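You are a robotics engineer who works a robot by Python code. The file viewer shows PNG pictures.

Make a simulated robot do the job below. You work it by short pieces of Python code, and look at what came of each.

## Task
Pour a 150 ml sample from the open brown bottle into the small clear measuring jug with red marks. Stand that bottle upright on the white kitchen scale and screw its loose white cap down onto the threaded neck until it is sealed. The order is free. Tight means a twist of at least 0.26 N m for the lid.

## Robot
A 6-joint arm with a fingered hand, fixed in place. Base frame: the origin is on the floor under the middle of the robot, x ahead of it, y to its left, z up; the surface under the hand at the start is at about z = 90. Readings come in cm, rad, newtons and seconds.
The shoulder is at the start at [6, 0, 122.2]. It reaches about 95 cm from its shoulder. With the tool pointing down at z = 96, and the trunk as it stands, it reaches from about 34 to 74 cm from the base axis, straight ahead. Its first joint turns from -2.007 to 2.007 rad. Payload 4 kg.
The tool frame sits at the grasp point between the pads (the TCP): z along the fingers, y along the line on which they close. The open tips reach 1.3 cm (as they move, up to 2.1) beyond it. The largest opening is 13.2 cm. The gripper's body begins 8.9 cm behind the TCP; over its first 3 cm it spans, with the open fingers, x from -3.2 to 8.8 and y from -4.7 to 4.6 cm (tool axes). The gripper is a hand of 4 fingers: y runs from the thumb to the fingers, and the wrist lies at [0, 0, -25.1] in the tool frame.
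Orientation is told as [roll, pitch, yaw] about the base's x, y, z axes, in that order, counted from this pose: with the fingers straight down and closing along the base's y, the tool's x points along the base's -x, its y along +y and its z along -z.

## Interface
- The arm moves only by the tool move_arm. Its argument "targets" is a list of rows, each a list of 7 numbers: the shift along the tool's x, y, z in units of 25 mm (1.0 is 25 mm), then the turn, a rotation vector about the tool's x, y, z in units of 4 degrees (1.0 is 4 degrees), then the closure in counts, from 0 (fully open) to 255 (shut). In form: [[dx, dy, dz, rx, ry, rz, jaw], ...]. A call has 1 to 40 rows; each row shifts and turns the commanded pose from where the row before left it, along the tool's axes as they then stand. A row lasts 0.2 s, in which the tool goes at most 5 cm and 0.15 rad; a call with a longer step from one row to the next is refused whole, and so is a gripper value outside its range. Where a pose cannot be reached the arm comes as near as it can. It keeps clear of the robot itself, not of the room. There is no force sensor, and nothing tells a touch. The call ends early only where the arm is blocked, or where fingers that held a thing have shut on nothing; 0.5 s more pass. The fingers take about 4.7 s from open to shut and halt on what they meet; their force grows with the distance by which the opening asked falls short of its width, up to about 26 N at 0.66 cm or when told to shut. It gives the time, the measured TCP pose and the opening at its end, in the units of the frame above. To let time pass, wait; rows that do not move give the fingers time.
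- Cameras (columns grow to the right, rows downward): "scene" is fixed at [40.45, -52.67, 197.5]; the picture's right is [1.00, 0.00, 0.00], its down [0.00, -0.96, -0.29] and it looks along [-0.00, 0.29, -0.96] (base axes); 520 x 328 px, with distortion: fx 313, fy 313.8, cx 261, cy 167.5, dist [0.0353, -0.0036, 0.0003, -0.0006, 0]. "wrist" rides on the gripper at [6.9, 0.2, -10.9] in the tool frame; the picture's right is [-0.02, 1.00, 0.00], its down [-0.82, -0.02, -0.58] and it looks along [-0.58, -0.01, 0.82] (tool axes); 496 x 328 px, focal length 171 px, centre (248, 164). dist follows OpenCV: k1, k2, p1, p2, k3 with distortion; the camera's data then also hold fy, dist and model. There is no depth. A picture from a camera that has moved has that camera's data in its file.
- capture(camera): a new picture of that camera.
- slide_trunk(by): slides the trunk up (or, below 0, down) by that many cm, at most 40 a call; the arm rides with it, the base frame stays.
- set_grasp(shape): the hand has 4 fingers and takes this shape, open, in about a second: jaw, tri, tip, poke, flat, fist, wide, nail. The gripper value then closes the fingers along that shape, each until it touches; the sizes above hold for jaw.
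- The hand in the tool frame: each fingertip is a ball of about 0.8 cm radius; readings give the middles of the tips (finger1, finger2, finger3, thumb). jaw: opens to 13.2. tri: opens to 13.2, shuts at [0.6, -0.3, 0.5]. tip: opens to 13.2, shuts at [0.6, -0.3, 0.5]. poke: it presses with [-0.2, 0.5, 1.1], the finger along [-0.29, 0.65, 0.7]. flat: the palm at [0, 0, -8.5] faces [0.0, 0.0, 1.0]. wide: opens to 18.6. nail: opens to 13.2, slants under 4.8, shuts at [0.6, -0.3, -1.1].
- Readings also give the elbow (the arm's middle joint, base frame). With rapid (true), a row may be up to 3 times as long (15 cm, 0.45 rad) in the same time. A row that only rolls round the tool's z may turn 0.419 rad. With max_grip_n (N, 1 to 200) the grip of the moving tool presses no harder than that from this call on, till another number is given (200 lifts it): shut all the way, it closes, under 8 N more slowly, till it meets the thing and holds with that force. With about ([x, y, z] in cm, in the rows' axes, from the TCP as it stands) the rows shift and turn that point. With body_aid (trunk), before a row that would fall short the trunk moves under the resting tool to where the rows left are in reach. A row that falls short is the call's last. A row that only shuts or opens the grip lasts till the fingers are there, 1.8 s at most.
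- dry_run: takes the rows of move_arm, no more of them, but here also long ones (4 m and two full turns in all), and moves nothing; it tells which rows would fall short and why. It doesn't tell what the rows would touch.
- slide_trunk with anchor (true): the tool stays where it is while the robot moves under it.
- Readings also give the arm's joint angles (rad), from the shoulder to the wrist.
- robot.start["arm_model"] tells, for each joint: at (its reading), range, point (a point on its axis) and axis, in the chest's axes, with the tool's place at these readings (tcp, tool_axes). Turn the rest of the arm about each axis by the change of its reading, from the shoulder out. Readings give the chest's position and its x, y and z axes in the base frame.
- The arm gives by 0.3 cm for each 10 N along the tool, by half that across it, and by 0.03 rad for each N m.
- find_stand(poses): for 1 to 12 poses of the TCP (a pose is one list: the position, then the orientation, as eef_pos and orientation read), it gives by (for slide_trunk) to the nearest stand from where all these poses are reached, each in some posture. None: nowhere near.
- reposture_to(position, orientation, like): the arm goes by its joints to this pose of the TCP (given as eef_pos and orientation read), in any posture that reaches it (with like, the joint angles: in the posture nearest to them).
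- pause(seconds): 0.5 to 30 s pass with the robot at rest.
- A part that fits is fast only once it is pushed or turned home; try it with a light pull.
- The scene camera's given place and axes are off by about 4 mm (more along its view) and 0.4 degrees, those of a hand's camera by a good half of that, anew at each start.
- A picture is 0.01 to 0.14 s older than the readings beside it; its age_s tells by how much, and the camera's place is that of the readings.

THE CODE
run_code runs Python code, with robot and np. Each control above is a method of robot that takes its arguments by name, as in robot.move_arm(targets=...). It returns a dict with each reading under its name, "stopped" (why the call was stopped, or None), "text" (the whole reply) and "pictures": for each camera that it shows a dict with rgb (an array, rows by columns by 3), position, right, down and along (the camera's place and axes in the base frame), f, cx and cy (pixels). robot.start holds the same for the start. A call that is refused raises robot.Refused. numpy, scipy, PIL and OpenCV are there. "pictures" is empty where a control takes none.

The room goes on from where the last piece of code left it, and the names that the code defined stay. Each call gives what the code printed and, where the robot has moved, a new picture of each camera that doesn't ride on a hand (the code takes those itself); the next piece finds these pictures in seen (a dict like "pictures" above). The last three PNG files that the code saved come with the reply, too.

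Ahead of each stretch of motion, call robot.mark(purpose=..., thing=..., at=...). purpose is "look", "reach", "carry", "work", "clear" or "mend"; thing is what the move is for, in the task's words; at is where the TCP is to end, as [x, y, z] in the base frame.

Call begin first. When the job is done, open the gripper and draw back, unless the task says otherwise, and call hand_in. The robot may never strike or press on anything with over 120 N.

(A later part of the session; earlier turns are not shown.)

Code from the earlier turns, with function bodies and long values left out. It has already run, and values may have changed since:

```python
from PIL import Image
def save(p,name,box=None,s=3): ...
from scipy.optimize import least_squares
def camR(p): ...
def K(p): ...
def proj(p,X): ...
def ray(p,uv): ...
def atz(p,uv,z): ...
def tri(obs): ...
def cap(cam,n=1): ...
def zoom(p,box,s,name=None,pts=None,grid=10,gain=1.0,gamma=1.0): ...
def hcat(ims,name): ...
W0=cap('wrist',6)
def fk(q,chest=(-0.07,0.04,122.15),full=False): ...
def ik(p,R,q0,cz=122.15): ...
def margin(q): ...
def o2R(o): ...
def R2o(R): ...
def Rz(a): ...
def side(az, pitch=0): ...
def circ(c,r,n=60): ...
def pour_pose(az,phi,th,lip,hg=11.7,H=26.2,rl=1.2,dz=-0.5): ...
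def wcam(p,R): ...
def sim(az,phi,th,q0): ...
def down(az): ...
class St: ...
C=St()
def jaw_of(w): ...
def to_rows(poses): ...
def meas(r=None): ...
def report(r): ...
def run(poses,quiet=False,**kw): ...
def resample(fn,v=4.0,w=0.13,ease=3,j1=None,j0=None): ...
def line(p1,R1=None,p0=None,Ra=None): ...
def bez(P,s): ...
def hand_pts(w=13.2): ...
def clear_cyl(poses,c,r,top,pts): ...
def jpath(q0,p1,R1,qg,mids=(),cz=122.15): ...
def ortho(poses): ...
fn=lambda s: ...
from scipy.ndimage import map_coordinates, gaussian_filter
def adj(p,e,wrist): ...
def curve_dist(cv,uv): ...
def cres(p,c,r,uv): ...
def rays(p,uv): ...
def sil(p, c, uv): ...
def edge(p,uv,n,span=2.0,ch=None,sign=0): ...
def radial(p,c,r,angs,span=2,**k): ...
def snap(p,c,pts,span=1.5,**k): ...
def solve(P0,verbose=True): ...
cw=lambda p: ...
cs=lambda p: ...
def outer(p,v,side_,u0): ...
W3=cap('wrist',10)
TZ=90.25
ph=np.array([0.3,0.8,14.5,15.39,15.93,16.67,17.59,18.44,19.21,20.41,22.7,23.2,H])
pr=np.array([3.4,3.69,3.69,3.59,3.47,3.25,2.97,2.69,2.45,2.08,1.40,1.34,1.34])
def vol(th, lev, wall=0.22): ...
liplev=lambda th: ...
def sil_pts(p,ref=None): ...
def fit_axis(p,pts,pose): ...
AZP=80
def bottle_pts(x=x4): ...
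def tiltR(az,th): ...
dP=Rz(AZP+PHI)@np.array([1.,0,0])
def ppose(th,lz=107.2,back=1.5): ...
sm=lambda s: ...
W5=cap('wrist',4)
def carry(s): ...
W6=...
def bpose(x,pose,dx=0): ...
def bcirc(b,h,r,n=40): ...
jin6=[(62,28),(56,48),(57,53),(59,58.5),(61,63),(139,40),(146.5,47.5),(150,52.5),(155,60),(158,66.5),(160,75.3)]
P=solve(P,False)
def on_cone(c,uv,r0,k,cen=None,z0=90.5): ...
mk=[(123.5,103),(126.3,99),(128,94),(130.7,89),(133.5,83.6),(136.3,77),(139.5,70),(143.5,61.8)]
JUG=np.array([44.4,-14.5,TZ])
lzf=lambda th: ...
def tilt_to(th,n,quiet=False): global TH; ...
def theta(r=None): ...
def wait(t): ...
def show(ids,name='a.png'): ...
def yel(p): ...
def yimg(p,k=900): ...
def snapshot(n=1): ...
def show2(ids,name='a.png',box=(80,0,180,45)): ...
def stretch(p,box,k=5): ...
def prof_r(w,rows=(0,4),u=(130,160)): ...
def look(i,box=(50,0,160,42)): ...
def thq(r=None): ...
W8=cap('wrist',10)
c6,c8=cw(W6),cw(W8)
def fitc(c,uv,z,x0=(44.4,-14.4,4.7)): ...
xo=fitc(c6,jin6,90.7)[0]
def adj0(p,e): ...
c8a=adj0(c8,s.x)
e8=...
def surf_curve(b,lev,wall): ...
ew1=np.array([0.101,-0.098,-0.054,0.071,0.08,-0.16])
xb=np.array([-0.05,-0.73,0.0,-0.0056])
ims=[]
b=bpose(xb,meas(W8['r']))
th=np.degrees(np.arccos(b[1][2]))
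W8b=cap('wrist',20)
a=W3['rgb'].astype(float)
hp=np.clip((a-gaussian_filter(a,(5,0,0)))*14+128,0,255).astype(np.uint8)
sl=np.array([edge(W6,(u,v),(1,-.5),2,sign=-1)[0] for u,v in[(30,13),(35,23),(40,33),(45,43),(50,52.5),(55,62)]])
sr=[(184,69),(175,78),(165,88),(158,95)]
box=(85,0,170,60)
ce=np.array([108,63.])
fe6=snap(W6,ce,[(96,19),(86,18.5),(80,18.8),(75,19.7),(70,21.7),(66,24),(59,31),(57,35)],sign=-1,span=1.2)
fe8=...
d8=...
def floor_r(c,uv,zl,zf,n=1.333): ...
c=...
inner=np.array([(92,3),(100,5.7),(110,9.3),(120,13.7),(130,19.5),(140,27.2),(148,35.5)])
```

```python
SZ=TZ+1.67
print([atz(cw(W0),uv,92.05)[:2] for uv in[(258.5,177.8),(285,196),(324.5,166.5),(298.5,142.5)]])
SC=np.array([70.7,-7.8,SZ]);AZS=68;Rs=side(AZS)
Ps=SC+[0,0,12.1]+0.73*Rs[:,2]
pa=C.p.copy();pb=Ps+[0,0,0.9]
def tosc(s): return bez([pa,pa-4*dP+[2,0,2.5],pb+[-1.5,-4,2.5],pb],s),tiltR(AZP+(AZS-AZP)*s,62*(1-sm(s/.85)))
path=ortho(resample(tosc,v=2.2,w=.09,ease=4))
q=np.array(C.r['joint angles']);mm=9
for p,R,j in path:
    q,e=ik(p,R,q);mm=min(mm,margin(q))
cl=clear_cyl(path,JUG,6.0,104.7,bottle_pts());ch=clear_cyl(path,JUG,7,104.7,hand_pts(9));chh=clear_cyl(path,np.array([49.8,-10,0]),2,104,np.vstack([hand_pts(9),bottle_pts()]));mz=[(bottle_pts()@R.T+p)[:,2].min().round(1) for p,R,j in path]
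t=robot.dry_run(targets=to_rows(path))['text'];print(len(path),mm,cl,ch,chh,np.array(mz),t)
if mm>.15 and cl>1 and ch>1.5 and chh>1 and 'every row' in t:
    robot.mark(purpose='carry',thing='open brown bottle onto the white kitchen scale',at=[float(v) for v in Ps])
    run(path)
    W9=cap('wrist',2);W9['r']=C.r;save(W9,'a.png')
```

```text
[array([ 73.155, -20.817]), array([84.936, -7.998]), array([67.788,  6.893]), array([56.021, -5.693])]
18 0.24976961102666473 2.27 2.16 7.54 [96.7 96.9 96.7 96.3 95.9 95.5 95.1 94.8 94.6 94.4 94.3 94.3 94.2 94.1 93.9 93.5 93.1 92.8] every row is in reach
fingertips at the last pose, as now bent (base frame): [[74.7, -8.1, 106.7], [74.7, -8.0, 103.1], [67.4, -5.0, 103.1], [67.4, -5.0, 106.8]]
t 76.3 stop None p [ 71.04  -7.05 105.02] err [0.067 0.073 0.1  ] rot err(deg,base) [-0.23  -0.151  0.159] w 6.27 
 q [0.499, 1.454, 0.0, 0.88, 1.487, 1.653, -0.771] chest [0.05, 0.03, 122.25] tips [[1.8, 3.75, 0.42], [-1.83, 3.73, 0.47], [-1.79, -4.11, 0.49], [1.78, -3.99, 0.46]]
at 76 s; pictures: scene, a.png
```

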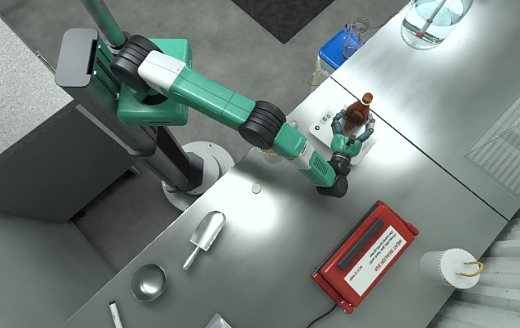

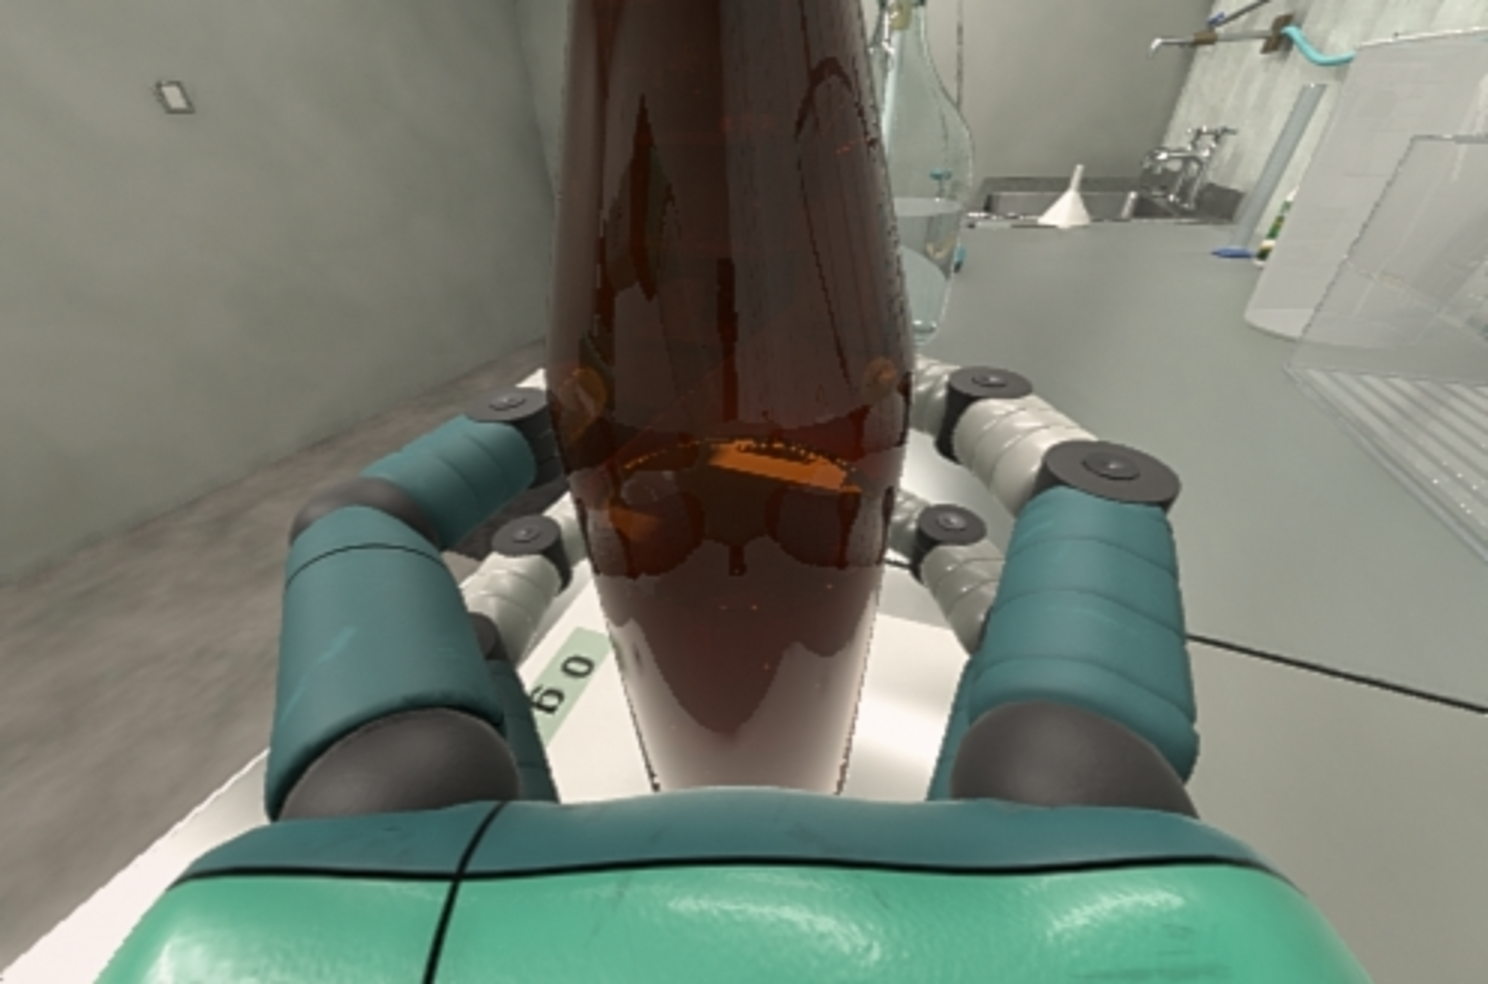

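```python
run(resample(line(Ps+[0,0,0.0]),v=0.3,ease=2))
W10=cap('wrist',12);W10['r']=C.r
def disp(w): return zoom(w,(160,195,220,260),8,grid=0).rotate(-125,resample=Image.BICUBIC)
hcat([zoom(W10,(150,100,330,270),5,gamma=.7,gain=1.3),disp(cap('wrist'))],'a.png')
```

```text
t 77.6 stop None p [ 71.12  -7.11 104.14] err [0.147 0.013 0.12 ] rot err(deg,base) [-0.264 -0.202 -0.071] w 6.27 
 q [0.499, 1.473, 0.0, 0.86, 1.487, 1.653, -0.771] chest [0.03, 0.03, 122.26] tips [[1.8, 3.75, 0.42], [-1.83, 3.73, 0.47], [-1.79, -4.11, 0.49], [1.78, -3.99, 0.46]]
at 78 s; pictures: scene, a.png
```

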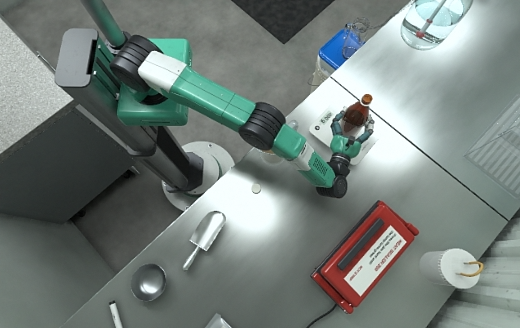

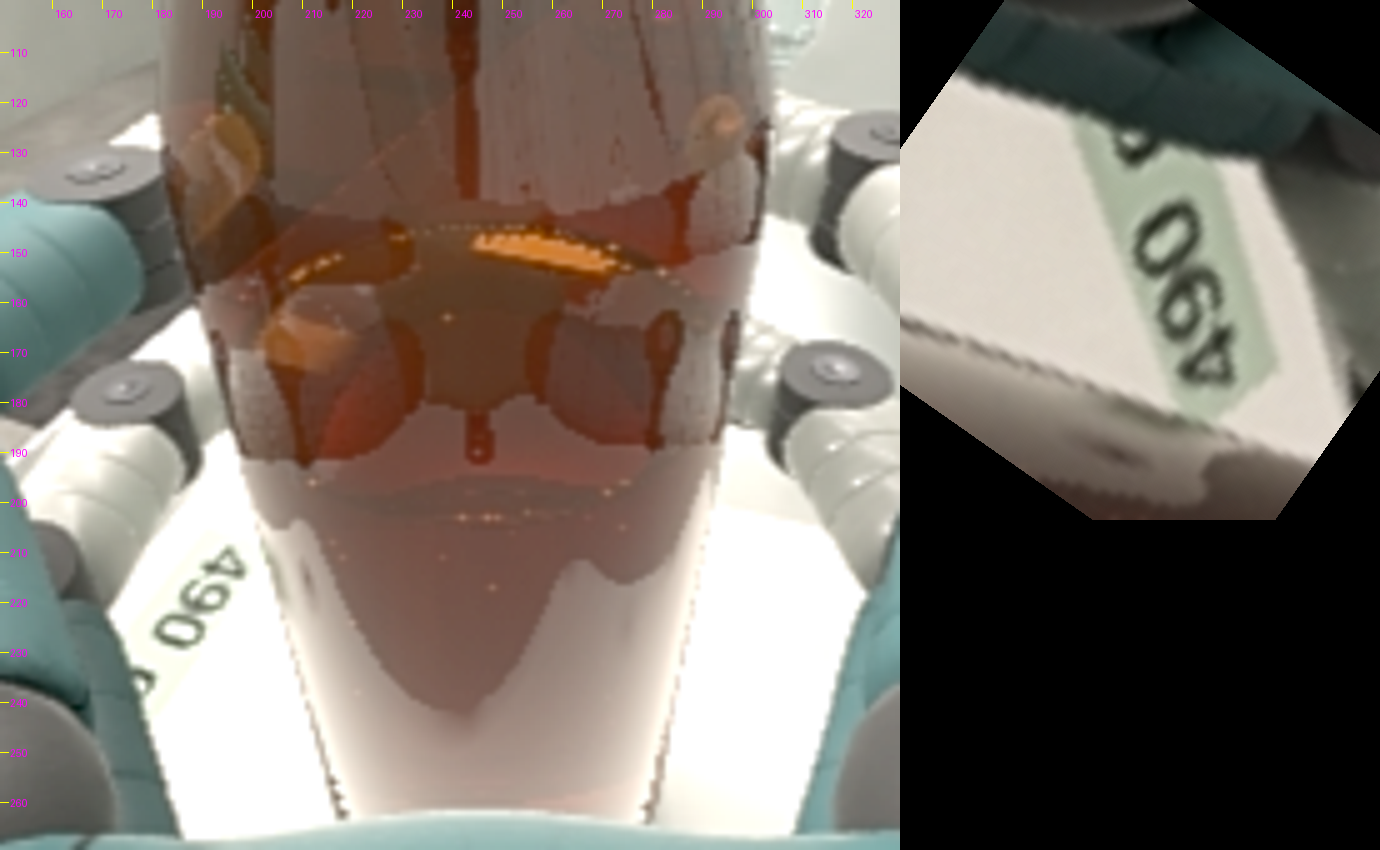

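```python
robot.mark(purpose='clear',thing='brown bottle',at=[float(v) for v in C.p])
run([(C.p,C.R,jaw_of(11.5))])
W11=cap('wrist',3)
W11=cap('wrist',16);W11['r']=C.r;S11=cap('scene',6);S11['r']=C.r
def disp(w): return zoom(w,(160,195,220,260),6,grid=0).rotate(125,resample=Image.BICUBIC)
hcat([zoom(W11,(180,130,310,220),9,gamma=.7,gain=2.5),disp(cap('wrist'))],'a.png');save(W11,'b.png')
```

```text
t 79.0 stop None p [ 71.06  -7.   104.06] err [0.087 0.123 0.04 ] rot err(deg,base) [-0.411 -0.176  0.101] w 11.6 
 q [0.499, 1.478, 0.0, 0.855, 1.485, 1.653, -0.77] chest [-0.05, -0.06, 122.25] tips [[1.81, 6.53, 0.57], [-1.78, 6.57, 0.62], [-1.75, -6.5, 0.58], [1.93, -6.6, 0.52]]
at 79 s; pictures: scene, a.png, b.png
```

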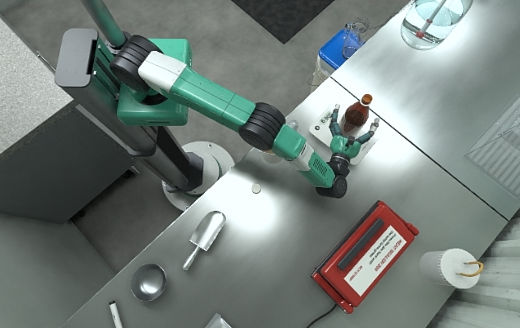

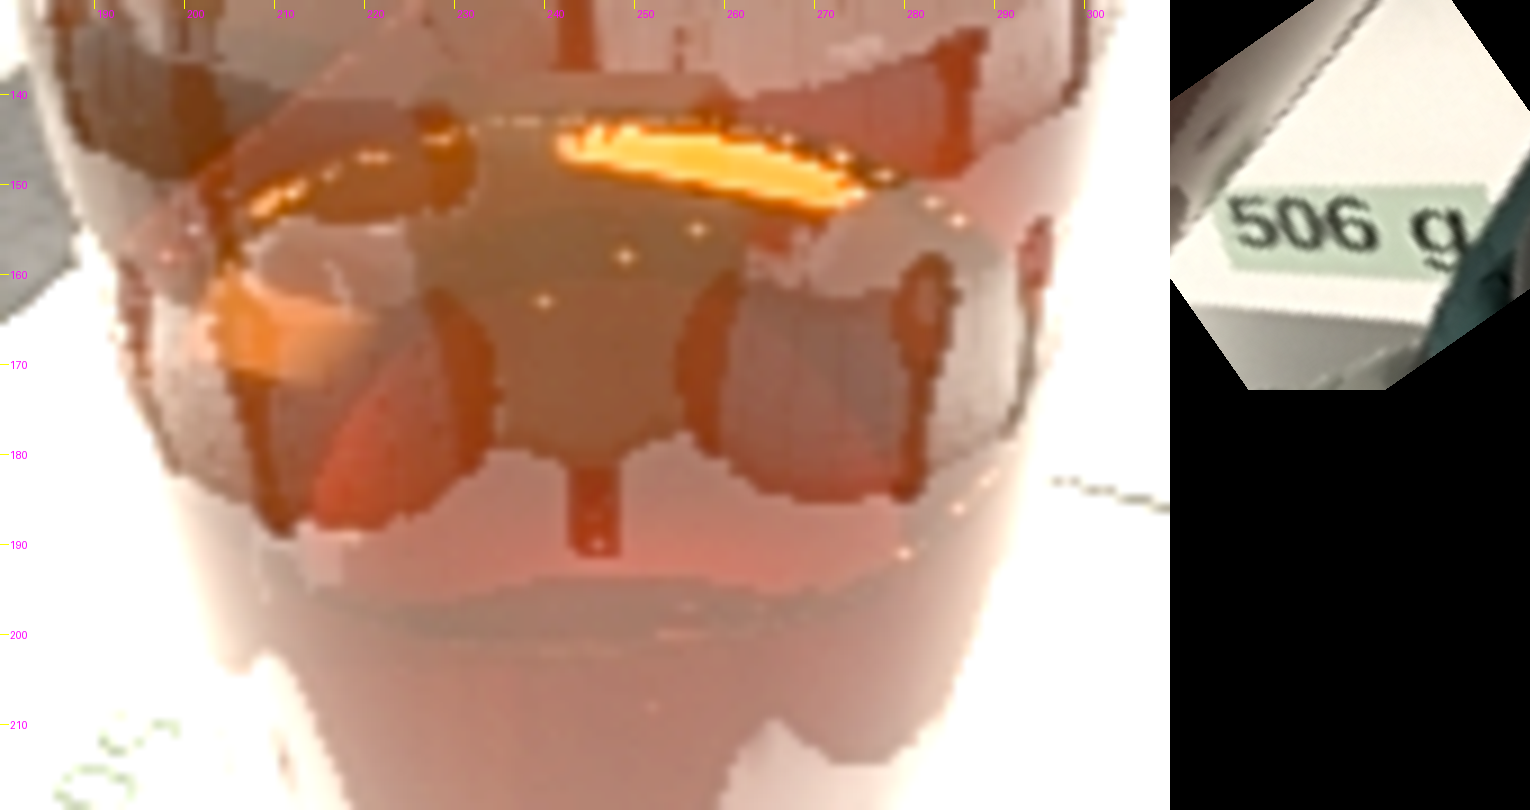

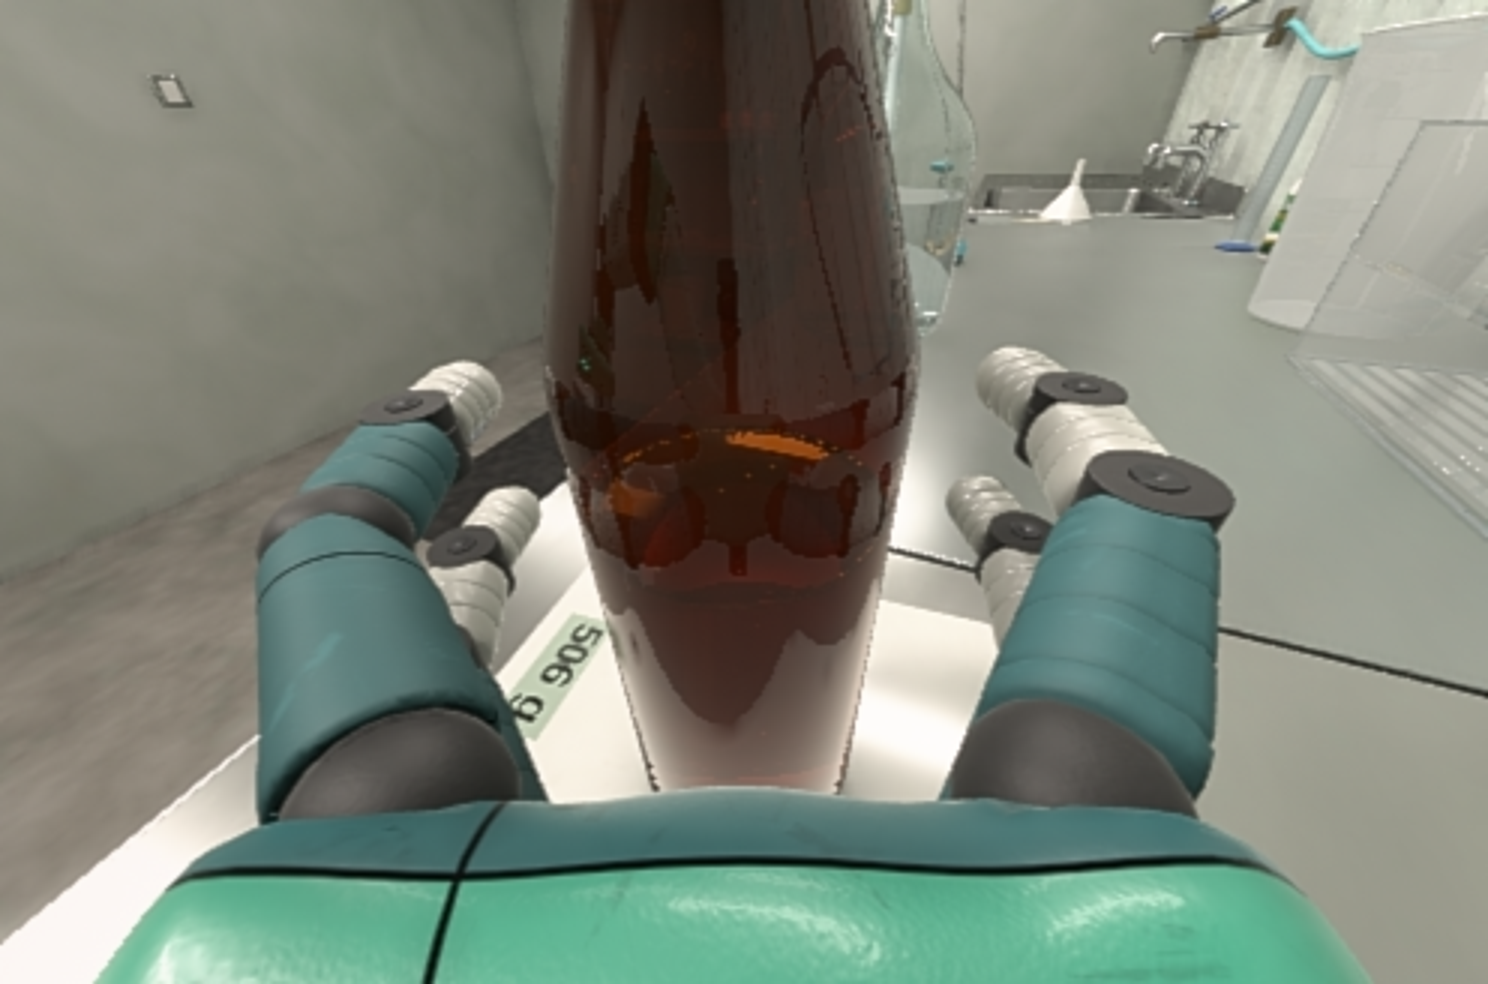

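```python
def sil2(p):
    out=[]
    vv=[5,20,40,60,80,100,115,125,140,150,180,200,220,240,255];ul=[191.7,190.9,189,187.7,185.7,184.2,183,183,186.2,188.6,196,201.2,206.3,211.5,215.7];ur=[288,290.2,293.4,296.9,300,302.7,304.3,304.7,303.8,302.3,297.2,293.3,289.5,285.5,282.8]
    for v in range(3,256,3):
        for sd,uu in((-1,ul),(1,ur)):
            u0=np.interp(v,vv,uu);c=p['rgb'][v].astype(float).mean(1);us=np.arange(u0-7,u0+7.01,.1)[::-sd];y=np.interp(us,np.arange(496),c)
            k=np.argmax(y[15:]<y[:-15]*.88)
            if k>0: out.append((us[k+15],v))
    return np.array(out)
def fit_stand(p,c0):
    c=adj(p,ew1,True);pts=sil2(p)
    def f(x):
        r,z,t=sil(c,x[:2],pts);return r-np.interp(z-x[2],ph,pr)
    s=least_squares(f,c0,loss='cauchy',f_scale=.03);print(s.x,np.median(np.abs(s.fun)));return s.x,c
b3,c3=fit_stand(W3,[36.5,-53.2,90.25]);b11,c11=fit_stand(W11,[70.8,-7.7,91.9])
l3=np.array([(200,101.3),(210,97.6),(220,95.6),(235,94),(250,93.4),(260,93.6),(270,94.6),(285,97.8),(292,100.5),(297,119),(290,123.3),(280,127.5),(260,131.9),(245,132.9),(230,132.7),(210,130.5),(195,125.8)])
l11=np.array([(240,142),(250,141.8),(220,145.3),(208,151),(270,144.7),(280,148.6),(288,154),(245,202.3),(230,201.7),(265,200),(289.5,184)])
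for b,c,l in((b3,c3,l3),(b11,c11,l11)):
    s=least_squares(lambda x:cres(c,[b[0],b[1],x[0]],x[1],l),[104.5,3.5],loss='soft_l1');print('h',s.x[0]-b[2],'r',s.x[1],'outer',np.interp(s.x[0]-b[2],ph,pr),s.fun.round(1))
    if l is l3:h3=s.x[0]-b[2]
    else:h11=s.x[0]-b[2]
for wl in(.05,.1,.15,.22):print(wl,vol(0,h3-.15,wl),vol(0,h11-.15,wl),vol(0,h3-.15,wl)-vol(0,h11-.15,wl))
```

```text
[ 36.584 -53.234  90.339] 0.013929742191750805
[70.718 -7.82  92.142] 0.019539471203218417
h 15.873073934195133 r 3.4457944653894828 outer 3.482650236845526 [-0.1  0.5  0.4  0.2  0.2  0.3  0.2 -0.2 -0.5 -1.2 -0.7  0.   0.6  0.4  0.3  0.4  0. ]
h 11.689345271072654 r 3.567314416689057 outer 3.69 [-0.5 -0.6  0.7  1.  -0.3 -0.   0.1 -0.1  0.3  0.4 -1.2]
0.05 638.2210546189797 466.2491537391578 171.97190087982187
0.1 620.7597039334901 453.5068225202708 167.25288141321926
0.15 603.5405700415928 440.9410488085159 162.59952123307687
0.22 579.8407068061704 423.64558222404025 156.19512458213012
at 79 s; pictures: none, as the robot has not moved
```

```python
def hp(W,k=14):
    a=W['rgb'].astype(float);return np.clip((a-gaussian_filter(a,(4,0,0)))*k+128,0,255).astype(np.uint8)
hcat([zoom(W5,(215,85,280,210),9,gamma=.7,gain=2.6),zoom(W10,(215,85,280,210),9,gamma=.7,gain=2.6),zoom(W11,(215,85,280,210),9,gamma=.7,gain=2.6)],'a.png')
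for n,W in(('W3',W3),('W5',W5)):
    print(n,'far 88..',W['rgb'][88:102,254:266,:2].mean((1,2)).round(),'near 128..',W['rgb'][128:146,249:255,:2].mean((1,2)).round())
for n,W in(('W9',W9),('W10',W10),('W11',W11)):
    print(n,'far 134..',W['rgb'][134:150,233:239,:2].mean((1,2)).round(),'near 194..',W['rgb'][194:210,232:258,:2].mean((1,2)).round(1))
for n,W in(('W3',W3),('W5',W5),('W9',W9),('W10',W10),('W11',W11)):
    c=adj(W,ew1,True);tp,tR=meas(W['r']);pts=sil2(W);o=tR.T@(c['position']-tp);v=rays(c,pts)@tR
    def f(x):
        a=np.array([0,x[0],x[1]]);d=np.array([1,x[2],x[3]]);d/=np.linalg.norm(d)
        vp=v-np.outer(v@d,d);w=a-o;wp=w-(w@d)*d;t=(vp@wp)/(vp*vp).sum(1);X=o+v*t[:,None]-a;h=X@d
        return np.linalg.norm(X-np.outer(h,d),axis=1)-np.interp(h+x[4],ph,pr)
    s=least_squares(f,[0,-.7,0,0,12],loss='cauchy',f_scale=.03);print(n,s.x[[0,1,4]],np.degrees(s.x[2:4]),'up in tool',np.degrees(tR[2,1:]),'cam',o)
```

```text
W3 far 88.. [52. 52. 52. 52. 52. 52. 52. 51. 58. 64. 63. 63. 62. 62.] near 128.. [56. 57. 56. 59. 60. 53. 52. 51. 51. 51. 48. 40. 38. 37. 37. 36. 35. 34.]
W5 far 88.. [51. 52. 51. 52. 51. 51. 51. 50. 49. 56. 62. 62. 62. 61.] near 128.. [55. 56. 56. 56. 55. 56. 59. 51. 50. 50. 50. 50. 50. 40. 37. 36. 36. 36.]
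W9 far 134.. [43. 42. 43. 43. 43. 43. 42. 42. 43. 43. 42. 43. 51. 46. 50. 46.] near 194.. [42.5 42.7 42.9 43.4 44.6 45.  45.5 45.8 48.3 45.1 45.2 45.7 46.3 46.5 47.1 47.9]
W10 far 134.. [45. 45. 46. 45. 45. 45. 44. 44. 45. 45. 44. 45. 47. 45. 42. 41.] near 194.. [54.3 49.5 47.5 47.  47.2 46.2 46.3 46.3 49.1 56.2 49.8 48.2 50.1 50.2 50.1 50.4]
W11 far 134.. [44. 44. 44. 44. 44. 44. 44. 44. 43. 52. 45. 44. 42. 40. 40. 40.] near 194.. [49.2 47.2 46.5 46.5 45.8 46.  47.4 48.8 49.3 48.6 49.2 49.5 49.6 50.  50.4 50.3]
W3 [ 0.144 -0.381 11.924] [-0.008  0.474] up in tool [0.06  0.083] cam [  7.084   0.45  -10.664]
W5 [-0.016 -0.621 11.997] [0.065 0.307] up in tool [0.012 0.044] cam [  7.017   0.36  -10.759]
W9 [-0.066 -0.888 12.229] [ 0.21  -0.304] up in tool [ 0.226 -0.157] cam [  6.948   0.285 -10.955]
W10 [-0.048 -0.876 12.016] [ 0.332 -0.087] up in tool [ 0.286 -0.169] cam [  7.135   0.361 -10.935]
W11 [-0.004 -0.871 11.975] [ 0.571 -0.159] up in tool [ 0.317 -0.315] cam [  6.997   0.363 -10.951]
at 79 s; pictures: a.png
```

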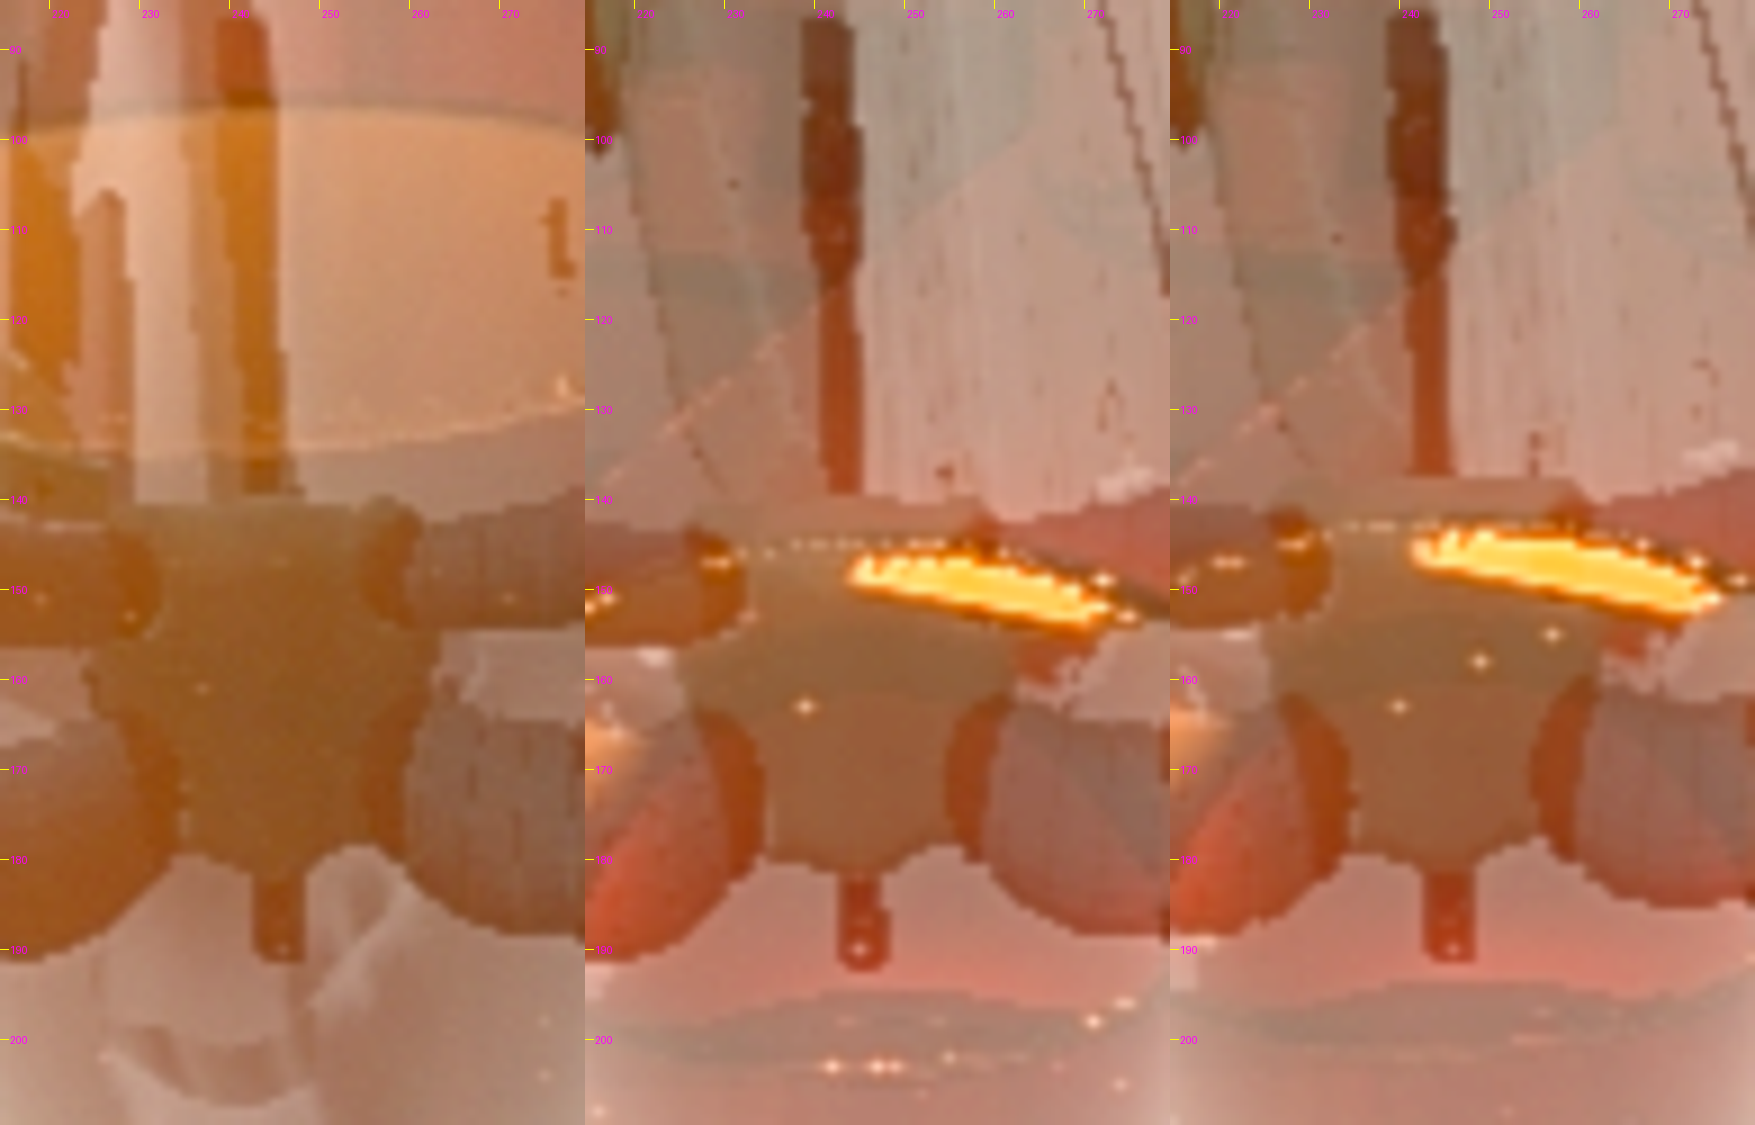

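```python
B2=np.array([70.75,-7.8,SZ]);CAP=np.array([38.2,-28.45,TZ]);AZC=209
HV=CAP+[0,0,6.0];Rc=down(AZC)
pa=C.p.copy();Ra=C.R.copy()
fj=jpath(np.array(C.r['joint angles']),HV,Rc,[.72,.8,0,1.8,0,.5,-2.8],cz=122.25)
def tocap(s): return bez([pa,pa-11*Ra[:,2]+[0,0,1.5],pa-15*Ra[:,2]+[0,0,3],[48,-32,104],HV+[0,0,5],HV],s),fj(np.clip((s-.15)/.8,0,1))[1] if s>.15 else Ra
path=ortho(resample(tocap,v=3.5,w=.12))
n=len(path);j0=C.jaw;path=[(p,R,j0+(jaw_of(4.6)-j0)*np.clip((k-5)/(n-8),0,1)) for k,(p,R,j) in enumerate(path)]
q=np.array(C.r['joint angles'])
for p,R,j in path:
    q,e=ik(p,R,q);w_=13.2*(1-j/255);hp_=hand_pts(max(w_,9));print(p,q,round(margin(q),2),round(w_,1),clear_cyl([(p,R)],B2,3.7,118,hp_),clear_cyl([(p,R)],JUG,6.9,104.7,hp_))
print(robot.dry_run(targets=to_rows(path))['text'])
```

```text
goal [ 0.723  0.748  0.     2.043 -0.     0.35  -2.8  ] 1.4210854715202004e-14
[ 70.544  -8.183 104.18 ] [ 0.519  1.478  0.     0.848  1.478  1.669 -0.76 ] 0.34 11.5 3.65 10.45
[ 69.658 -10.29  104.51 ] [ 0.555  1.481  0.     0.827  1.455  1.697 -0.745] 0.31 11.5 3.71 10.35
[ 68.138 -13.366 104.971] [ 0.608  1.485  0.     0.799  1.423  1.739 -0.725] 0.27 11.5 4.82 9.12
[ 67.121 -15.015 105.172] [ 0.637  1.428  0.     0.852  1.343  1.703 -0.8  ] 0.3 11.5 5.47 8.35
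[ 66.105 -16.41  105.298] [ 0.659  1.371  0.     0.901  1.26   1.659 -0.88 ] 0.35 11.5 5.99 7.56
[ 64.986 -17.731 105.37 ] [ 0.678  1.319  0.     0.943  1.179  1.619 -0.958] 0.39 11.5 6.49 6.46
[ 63.765 -18.982 105.387] [ 0.695  1.271  0.     0.981  1.1    1.581 -1.036] 0.43 11.2 6.96 5.51
[ 62.448 -20.165 105.35 ] [ 0.709  1.226  0.     1.019  1.021  1.544 -1.116] 0.46 10.8 7.57 4.62
[ 61.047 -21.281 105.261] [ 0.72   1.183  0.     1.057  0.945  1.508 -1.199] 0.5 10.5 8.35 3.59
[ 59.574 -22.326 105.123] [ 0.731  1.142  0.     1.097  0.872  1.471 -1.285] 0.54 10.2 9.34 2.87
[ 58.045 -23.299 104.939] [ 0.739  1.102  0.     1.14   0.801  1.432 -1.373] 0.58 9.9 10.56 2.57
[ 56.478 -24.196 104.712] [ 0.747  1.064  0.     1.186  0.733  1.39  -1.464] 0.62 9.5 11.99 2.73
[ 54.888 -25.014 104.446] [ 0.753  1.027  0.     1.235  0.668  1.345 -1.557] 0.66 9.2 13.62 3.31
[ 53.295 -25.75  104.144] [ 0.757  0.991  0.     1.288  0.607  1.296 -1.651] 0.71 8.9 15.36 4.21
[ 51.713 -26.403 103.809] [ 0.761  0.957  0.     1.343  0.549  1.243 -1.745] 0.76 8.5 17.12 5.17
[ 50.159 -26.971 103.443] [ 0.764  0.924  0.     1.4    0.495  1.187 -1.839] 0.82 8.2 18.21 3.35
[ 48.65  -27.454 103.05 ] [ 0.765  0.893  0.     1.459  0.444  1.128 -1.932] 0.88 7.9 19.29 1.74
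[ 47.198 -27.855 102.63 ] [ 0.765  0.864  0.     1.519  0.396  1.065 -2.024] 0.94 7.6 20.42 0.63
[ 45.818 -28.175 102.187] [ 0.765  0.836  0.     1.579  0.35   1.    -2.115] 0.89 7.2 21.6 0.11
[ 44.522 -28.417 101.721] [ 0.763  0.811  0.     1.639  0.307  0.932 -2.204] 0.8 6.9 22.81 0.23
[ 43.322 -28.588 101.233] [ 0.76   0.789  0.     1.699  0.266  0.863 -2.291] 0.71 6.6 24.05 0.89
[ 42.229 -28.692 100.725] [ 0.757  0.769  0.     1.757  0.227  0.792 -2.376] 0.63 6.2 25.31 1.61
[ 41.25  -28.739 100.195] [ 0.752  0.752  0.     1.813  0.189  0.72  -2.459] 0.54 5.9 26.56 1.15
[ 40.396 -28.738  99.645] [ 0.746  0.739  0.     1.867  0.151  0.648 -2.539] 0.46 5.6 27.78 1.02
[ 39.674 -28.699  99.074] [ 0.74   0.729  0.     1.919  0.112  0.575 -2.615] 0.39 5.3 28.66 1.22
[ 39.089 -28.636  98.479] [ 0.733  0.722  0.     1.966  0.072  0.503 -2.688] 0.31 4.9 28.4 1.65
[ 38.649 -28.562  97.861] [ 0.726  0.72   0.     2.01   0.03   0.432 -2.756] 0.25 4.6 28.24 2.25
[ 38.413 -28.51   97.376] [ 0.721  0.722  0.     2.036 -0.     0.384 -2.798] 0.2 4.6 28.22 2.7
[ 38.2  -28.45  96.25] [ 0.723  0.745  0.     2.043 -0.     0.353 -2.8  ] 0.2 4.6 28.36 2.55
every row is in reach
fingertips at the last pose, as now bent (base frame): [[33.6, -23.6, 95.7], [36.7, -21.7, 95.6], [43.1, -33.3, 95.6], [39.9, -35.1, 95.7]]
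at 79 s; pictures: scene
```

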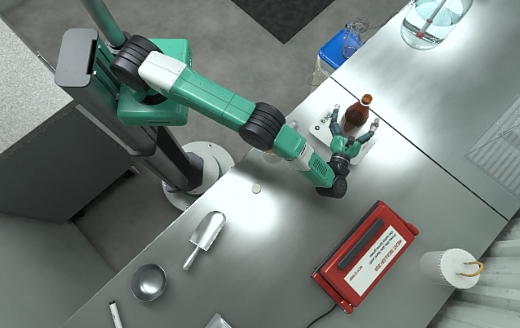

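```python
def tocap(s): return bez([pa,pa-11*Ra[:,2]+[0,0,1.5],pa-19*Ra[:,2]+[0,0,0],[49,-39,99],HV+[0,-5,3],HV],s),fj(np.clip((s-.13)/.82,0,1))[1] if s>.13 else Ra
path=ortho(resample(tocap,v=3.5,w=.12))
n=len(path);path=[(p,R,j0+(jaw_of(4.8)-j0)*np.clip((k-4)/(n-12),0,1)) for k,(p,R,j) in enumerate(path)]
q=np.array(C.r['joint angles']);mm=9;cb=cj=99
for k,(p,R,j) in enumerate(path):
    q,e=ik(p,R,q);w_=13.2*(1-j/255);hp_=hand_pts(max(w_,9));mm=min(mm,margin(q));cb=min(cb,clear_cyl([(p,R)],B2,3.7,118,hp_));cj=min(cj,clear_cyl([(p,R)],JUG,6.9,104.7,hp_))
    c=wcam(p,R);print(k,p,c['position'],proj(c,[46.5,-19,92.7])[0].round())
t=robot.dry_run(targets=to_rows(path))['text'];print(mm,cb,cj,t)
if mm>.15 and cb>2 and cj>2 and 'every row' in t:
    robot.mark(purpose='clear',thing='brown bottle',at=[float(v) for v in path[12][0]])
    run(path[:13]);cap('wrist',2);W12=cap('wrist',12);W12['r']=C.r
    robot.mark(purpose='reach',thing='loose white cap',at=[38.2,-28.45,91.7])
    if not C.r['stopped']: run(path[13:])
    cap('wrist',2);W13=cap('wrist',12);W13['r']=C.r;S13=cap('scene',8);S13['r']=C.r
    save(W12,'a.png');save(W13,'b.png')
```

```text
0 [ 70.544  -8.183 104.164] [ 66.665 -18.461 111.026] [-469.  956.]
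1 [ 69.666 -10.303 104.377] [ 65.786 -20.581 111.238] [-241.  674.]
2 [ 68.238 -13.448 104.489] [ 64.358 -23.725 111.352] [-85. 479.]
3 [ 67.27  -15.327 104.437] [ 63.147 -24.759 112.299] [-26. 382.]
4 [ 66.223 -17.149 104.306] [ 61.914 -25.69  113.039] [  8. 315.]
5 [ 65.087 -18.917 104.107] [ 60.633 -26.543 113.582] [ 30. 263.]
6 [ 63.862 -20.623 103.851] [ 59.284 -27.337 113.938] [ 46. 219.]
7 [ 62.553 -22.257 103.55 ] [ 57.861 -28.082 114.124] [ 62. 180.]
8 [ 61.168 -23.807 103.214] [ 56.359 -28.787 114.161] [ 77. 145.]
9 [ 59.719 -25.262 102.854] [ 54.783 -29.458 114.07 ] [ 95. 113.]
10 [ 58.217 -26.611 102.477] [ 53.141 -30.094 113.872] [116.  85.]
11 [ 56.678 -27.843 102.091] [ 51.447 -30.697 113.591] [140.  61.]
12 [ 55.117 -28.948 101.703] [ 49.716 -31.264 113.246] [168.  42.]
13 [ 53.547 -29.92  101.319] [ 47.966 -31.79  112.856] [198.  30.]
14 [ 51.985 -30.751 100.942] [ 46.217 -32.271 112.439] [229.  24.]
15 [ 50.444 -31.438 100.575] [ 44.49  -32.702 112.008] [259.  26.]
16 [ 48.94  -31.979 100.221] [ 42.805 -33.078 111.576] [286.  35.]
17 [ 47.485 -32.371  99.881] [ 41.184 -33.392 111.151] [309.  49.]
18 [ 46.094 -32.617  99.554] [ 39.647 -33.64  110.741] [327.  68.]
19 [ 44.779 -32.72   99.24 ] [ 38.213 -33.818 110.351] [339.  89.]
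20 [ 43.553 -32.684  98.937] [ 36.901 -33.923 109.982] [345. 112.]
21 [ 42.426 -32.516  98.642] [ 35.726 -33.951 109.634] [345. 133.]
22 [ 41.41  -32.226  98.352] [ 34.705 -33.903 109.307] [341. 153.]
23 [ 40.516 -31.825  98.062] [ 33.851 -33.78  108.995] [334. 171.]
24 [ 39.754 -31.325  97.767] [ 33.177 -33.585 108.694] [324. 186.]
25 [ 39.133 -30.741  97.459] [ 32.694 -33.324 108.397] [311. 199.]
26 [ 38.663 -30.092  97.133] [ 32.409 -33.004 108.095] [298. 208.]
27 [ 38.367 -29.443  96.802] [ 32.244 -32.548 107.785] [288. 213.]
28 [ 38.2  -28.45  96.25] [ 32.076 -31.555 107.233] [282. 215.]
0.1873489915011488 3.65 2.55 every row is in reach
fingertips at the last pose, as now bent (base frame): [[33.6, -23.5, 95.7], [36.7, -21.7, 95.6], [43.1, -33.2, 95.7], [39.8, -35.0, 95.8]]
t 82.1 stop None p [ 55.09 -28.78 101.74] err [-0.027  0.168  0.037] rot err(deg,base) [0.21  0.063 0.1  ] w 7.96 
 q [0.792, 1.148, 0.0, 1.047, 0.634, 1.415, -1.55] chest [-0.04, -0.06, 122.25] tips [[1.82, 4.72, 0.44], [-1.81, 4.7, 0.51], [-1.85, -4.64, 0.52], [1.85, -4.82, 0.47]]
t 85.8 stop None p [ 38.35 -28.47  96.23] err [ 0.15 -0.02 -0.02] rot err(deg,base) [-0.206  0.017 -0.008] w 4.85 
 q [0.719, 0.745, 0.0, 2.047, -0.007, 0.347, -2.789] chest [-0.05, -0.06, 122.25] tips [[1.84, 3.23, 0.49], [-1.77, 3.23, 0.46], [-1.9, -3.17, 0.48], [1.81, -3.21, 0.51]]
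at 86 s; pictures: scene, a.png, b.png
```

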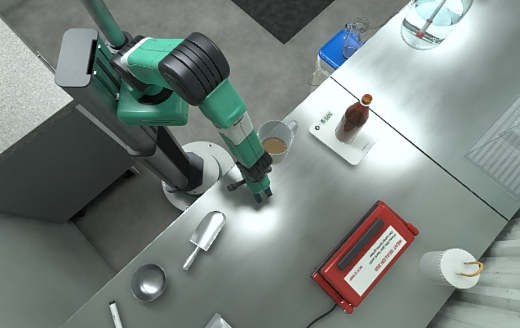

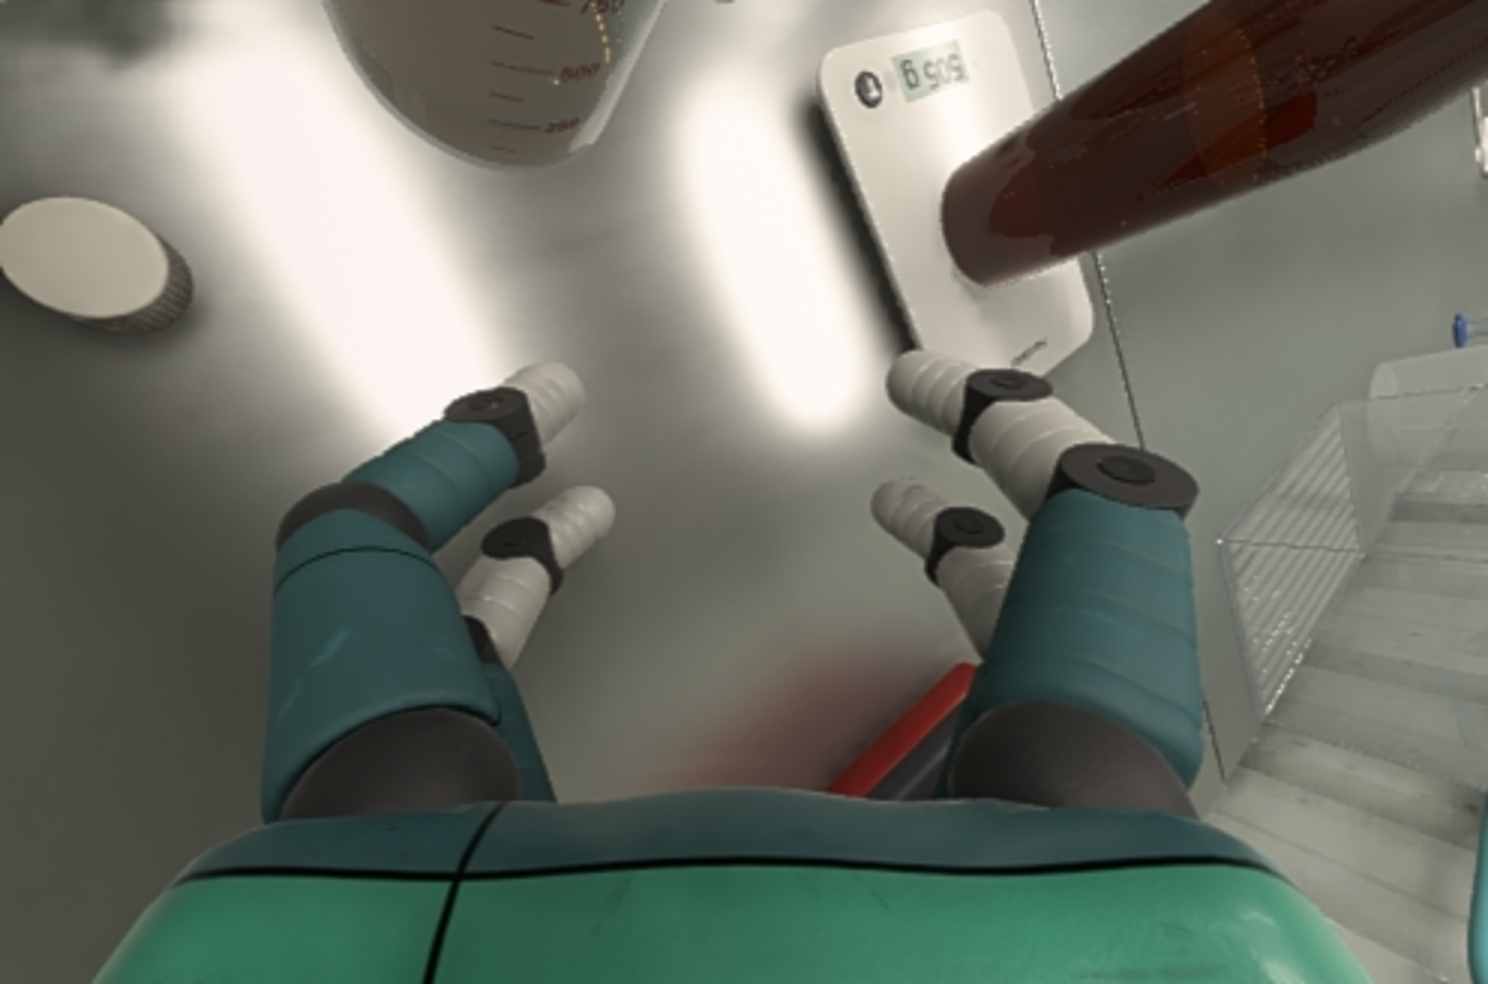

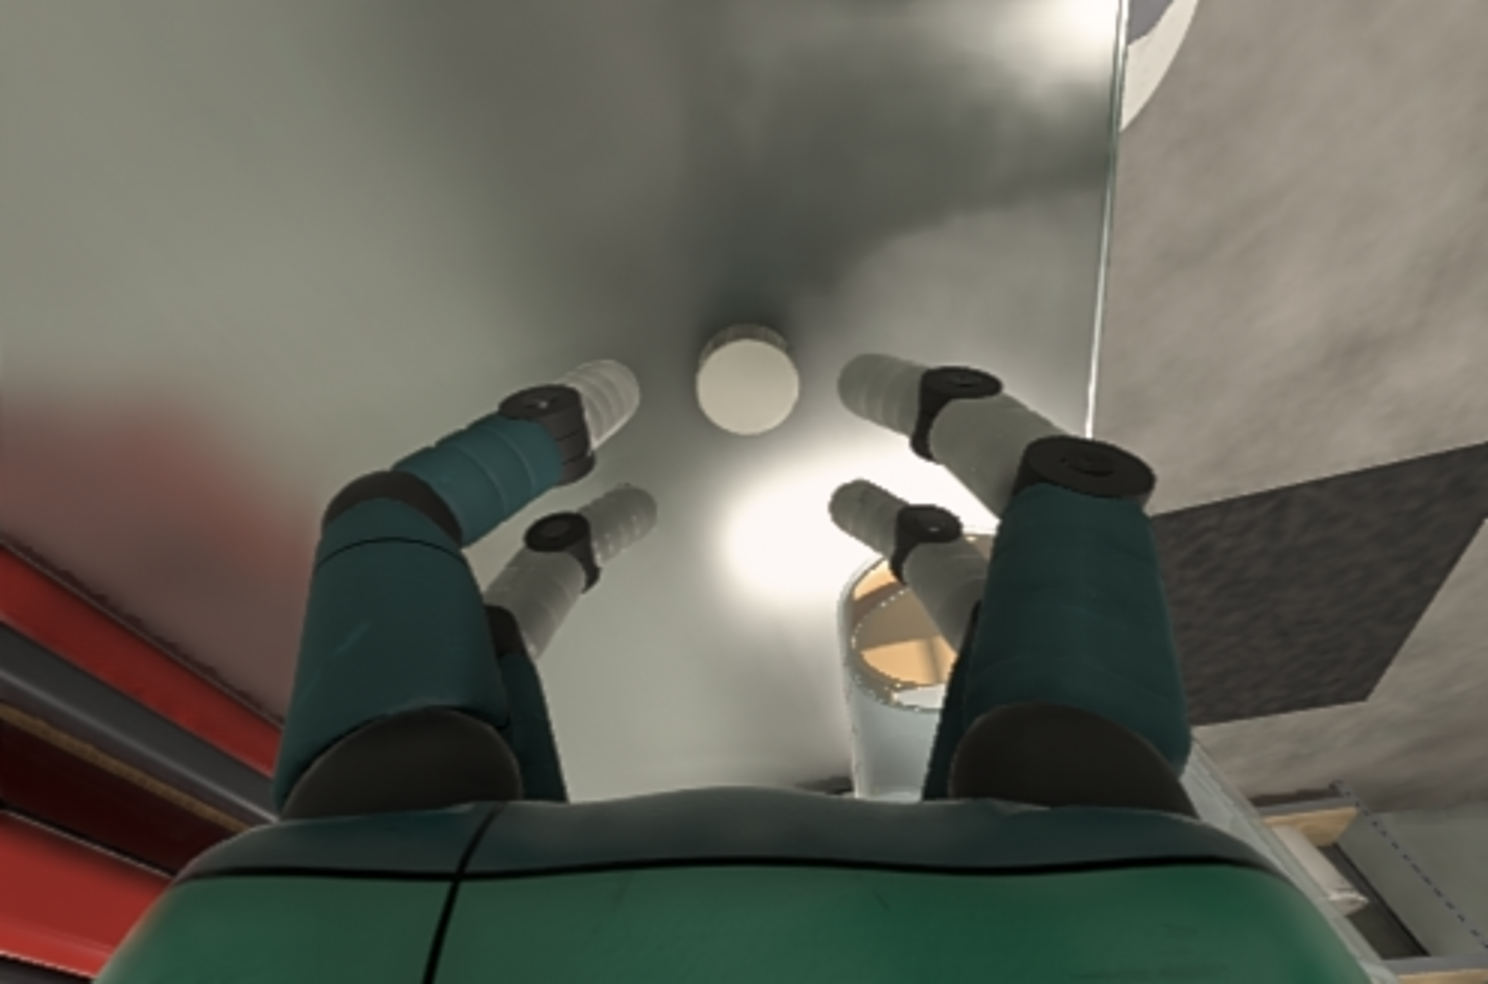

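```python
box=(105,0,225,62);Image.fromarray(np.vstack([np.array(zoom(W12,box,12,gain=1.8)),np.array(zoom(hp(W12,10),box,12))])).save('a.png')
hcat([zoom(W13,(272,172,330,250),12),zoom(W13,(225,100,275,152),14)],'b.png')
print(W12['position'],W13['position'])
for u in(150,158,168,178):print(u,W12['rgb'][30:58,u-2:u+3].astype(float).mean(1).T.round().astype(int))
```

```text
[ 49.72 -31.21 113.14] [ 32.2  -31.63 107.1 ]
150 [[ 90  90  89  88  87  86  85  85  87  87  88  88  89  89  90  90  90  91 101 117 127 139 157 168 169 171 174 175]
 [ 83  83  83  83  82  82  80  79  80  79  80  80  82  83  84  85  86  87  99 115 126 137 154 164 165 167 169 170]
 [ 70  70  69  70  70  70  68  68  68  67  68  68  69  70  72  73  74  76  88 106 116 128 144 154 154 156 158 159]]
158 [[ 89  89  89  88  88  87  87  86  85  84  84  86  87  88  89  89  90  90  90  91  90  93 108 117 123 140 150 151]
 [ 82  82  82  82  82  81  81  81  81  80  80  80  79  79  80  81  82  83  84  86  86  90 107 117 122 138 147 147]
 [ 69  69  69  69  69  68  69  69  69  68  68  68  67  67  68  69  69  71  72  73  74  79  97 108 113 129 137 137]]
168 [[ 88  84  76  85  88  87  86  86  86  86  83  71  81  84  86  87  88  89  90  83  87  91  91  90  94 108 114 122]
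 [ 81  75  67  77  81  82  81  81  81  81  77  65  76  79  79  79  80  81  82  75  79  86  87  87  93 108 113 121]
 [ 68  63  55  65  69  69  69  69  69  70  67  56  67  69  68  67  67  68  69  62  67  73  75  76  82  99 105 112]]
178 [[ 86  86  86  86  87  87  87  86  85  84  84  83  70  81  85  88  89  90  90  91  92  92  93  92  93 101 110 112]
 [ 81  81  81  81  81  81  81  81  80  80  80  79  66  77  80  81  81  82  83  84  86  87  89  89  91 101 110 111]
 [ 69  69  69  69  69  69  69  69  69  69  70  69  57  67  69  70  70  70  71  73  74  75  77  78  81  92 102 103]]
at 86 s; pictures: a.png, b.png
```

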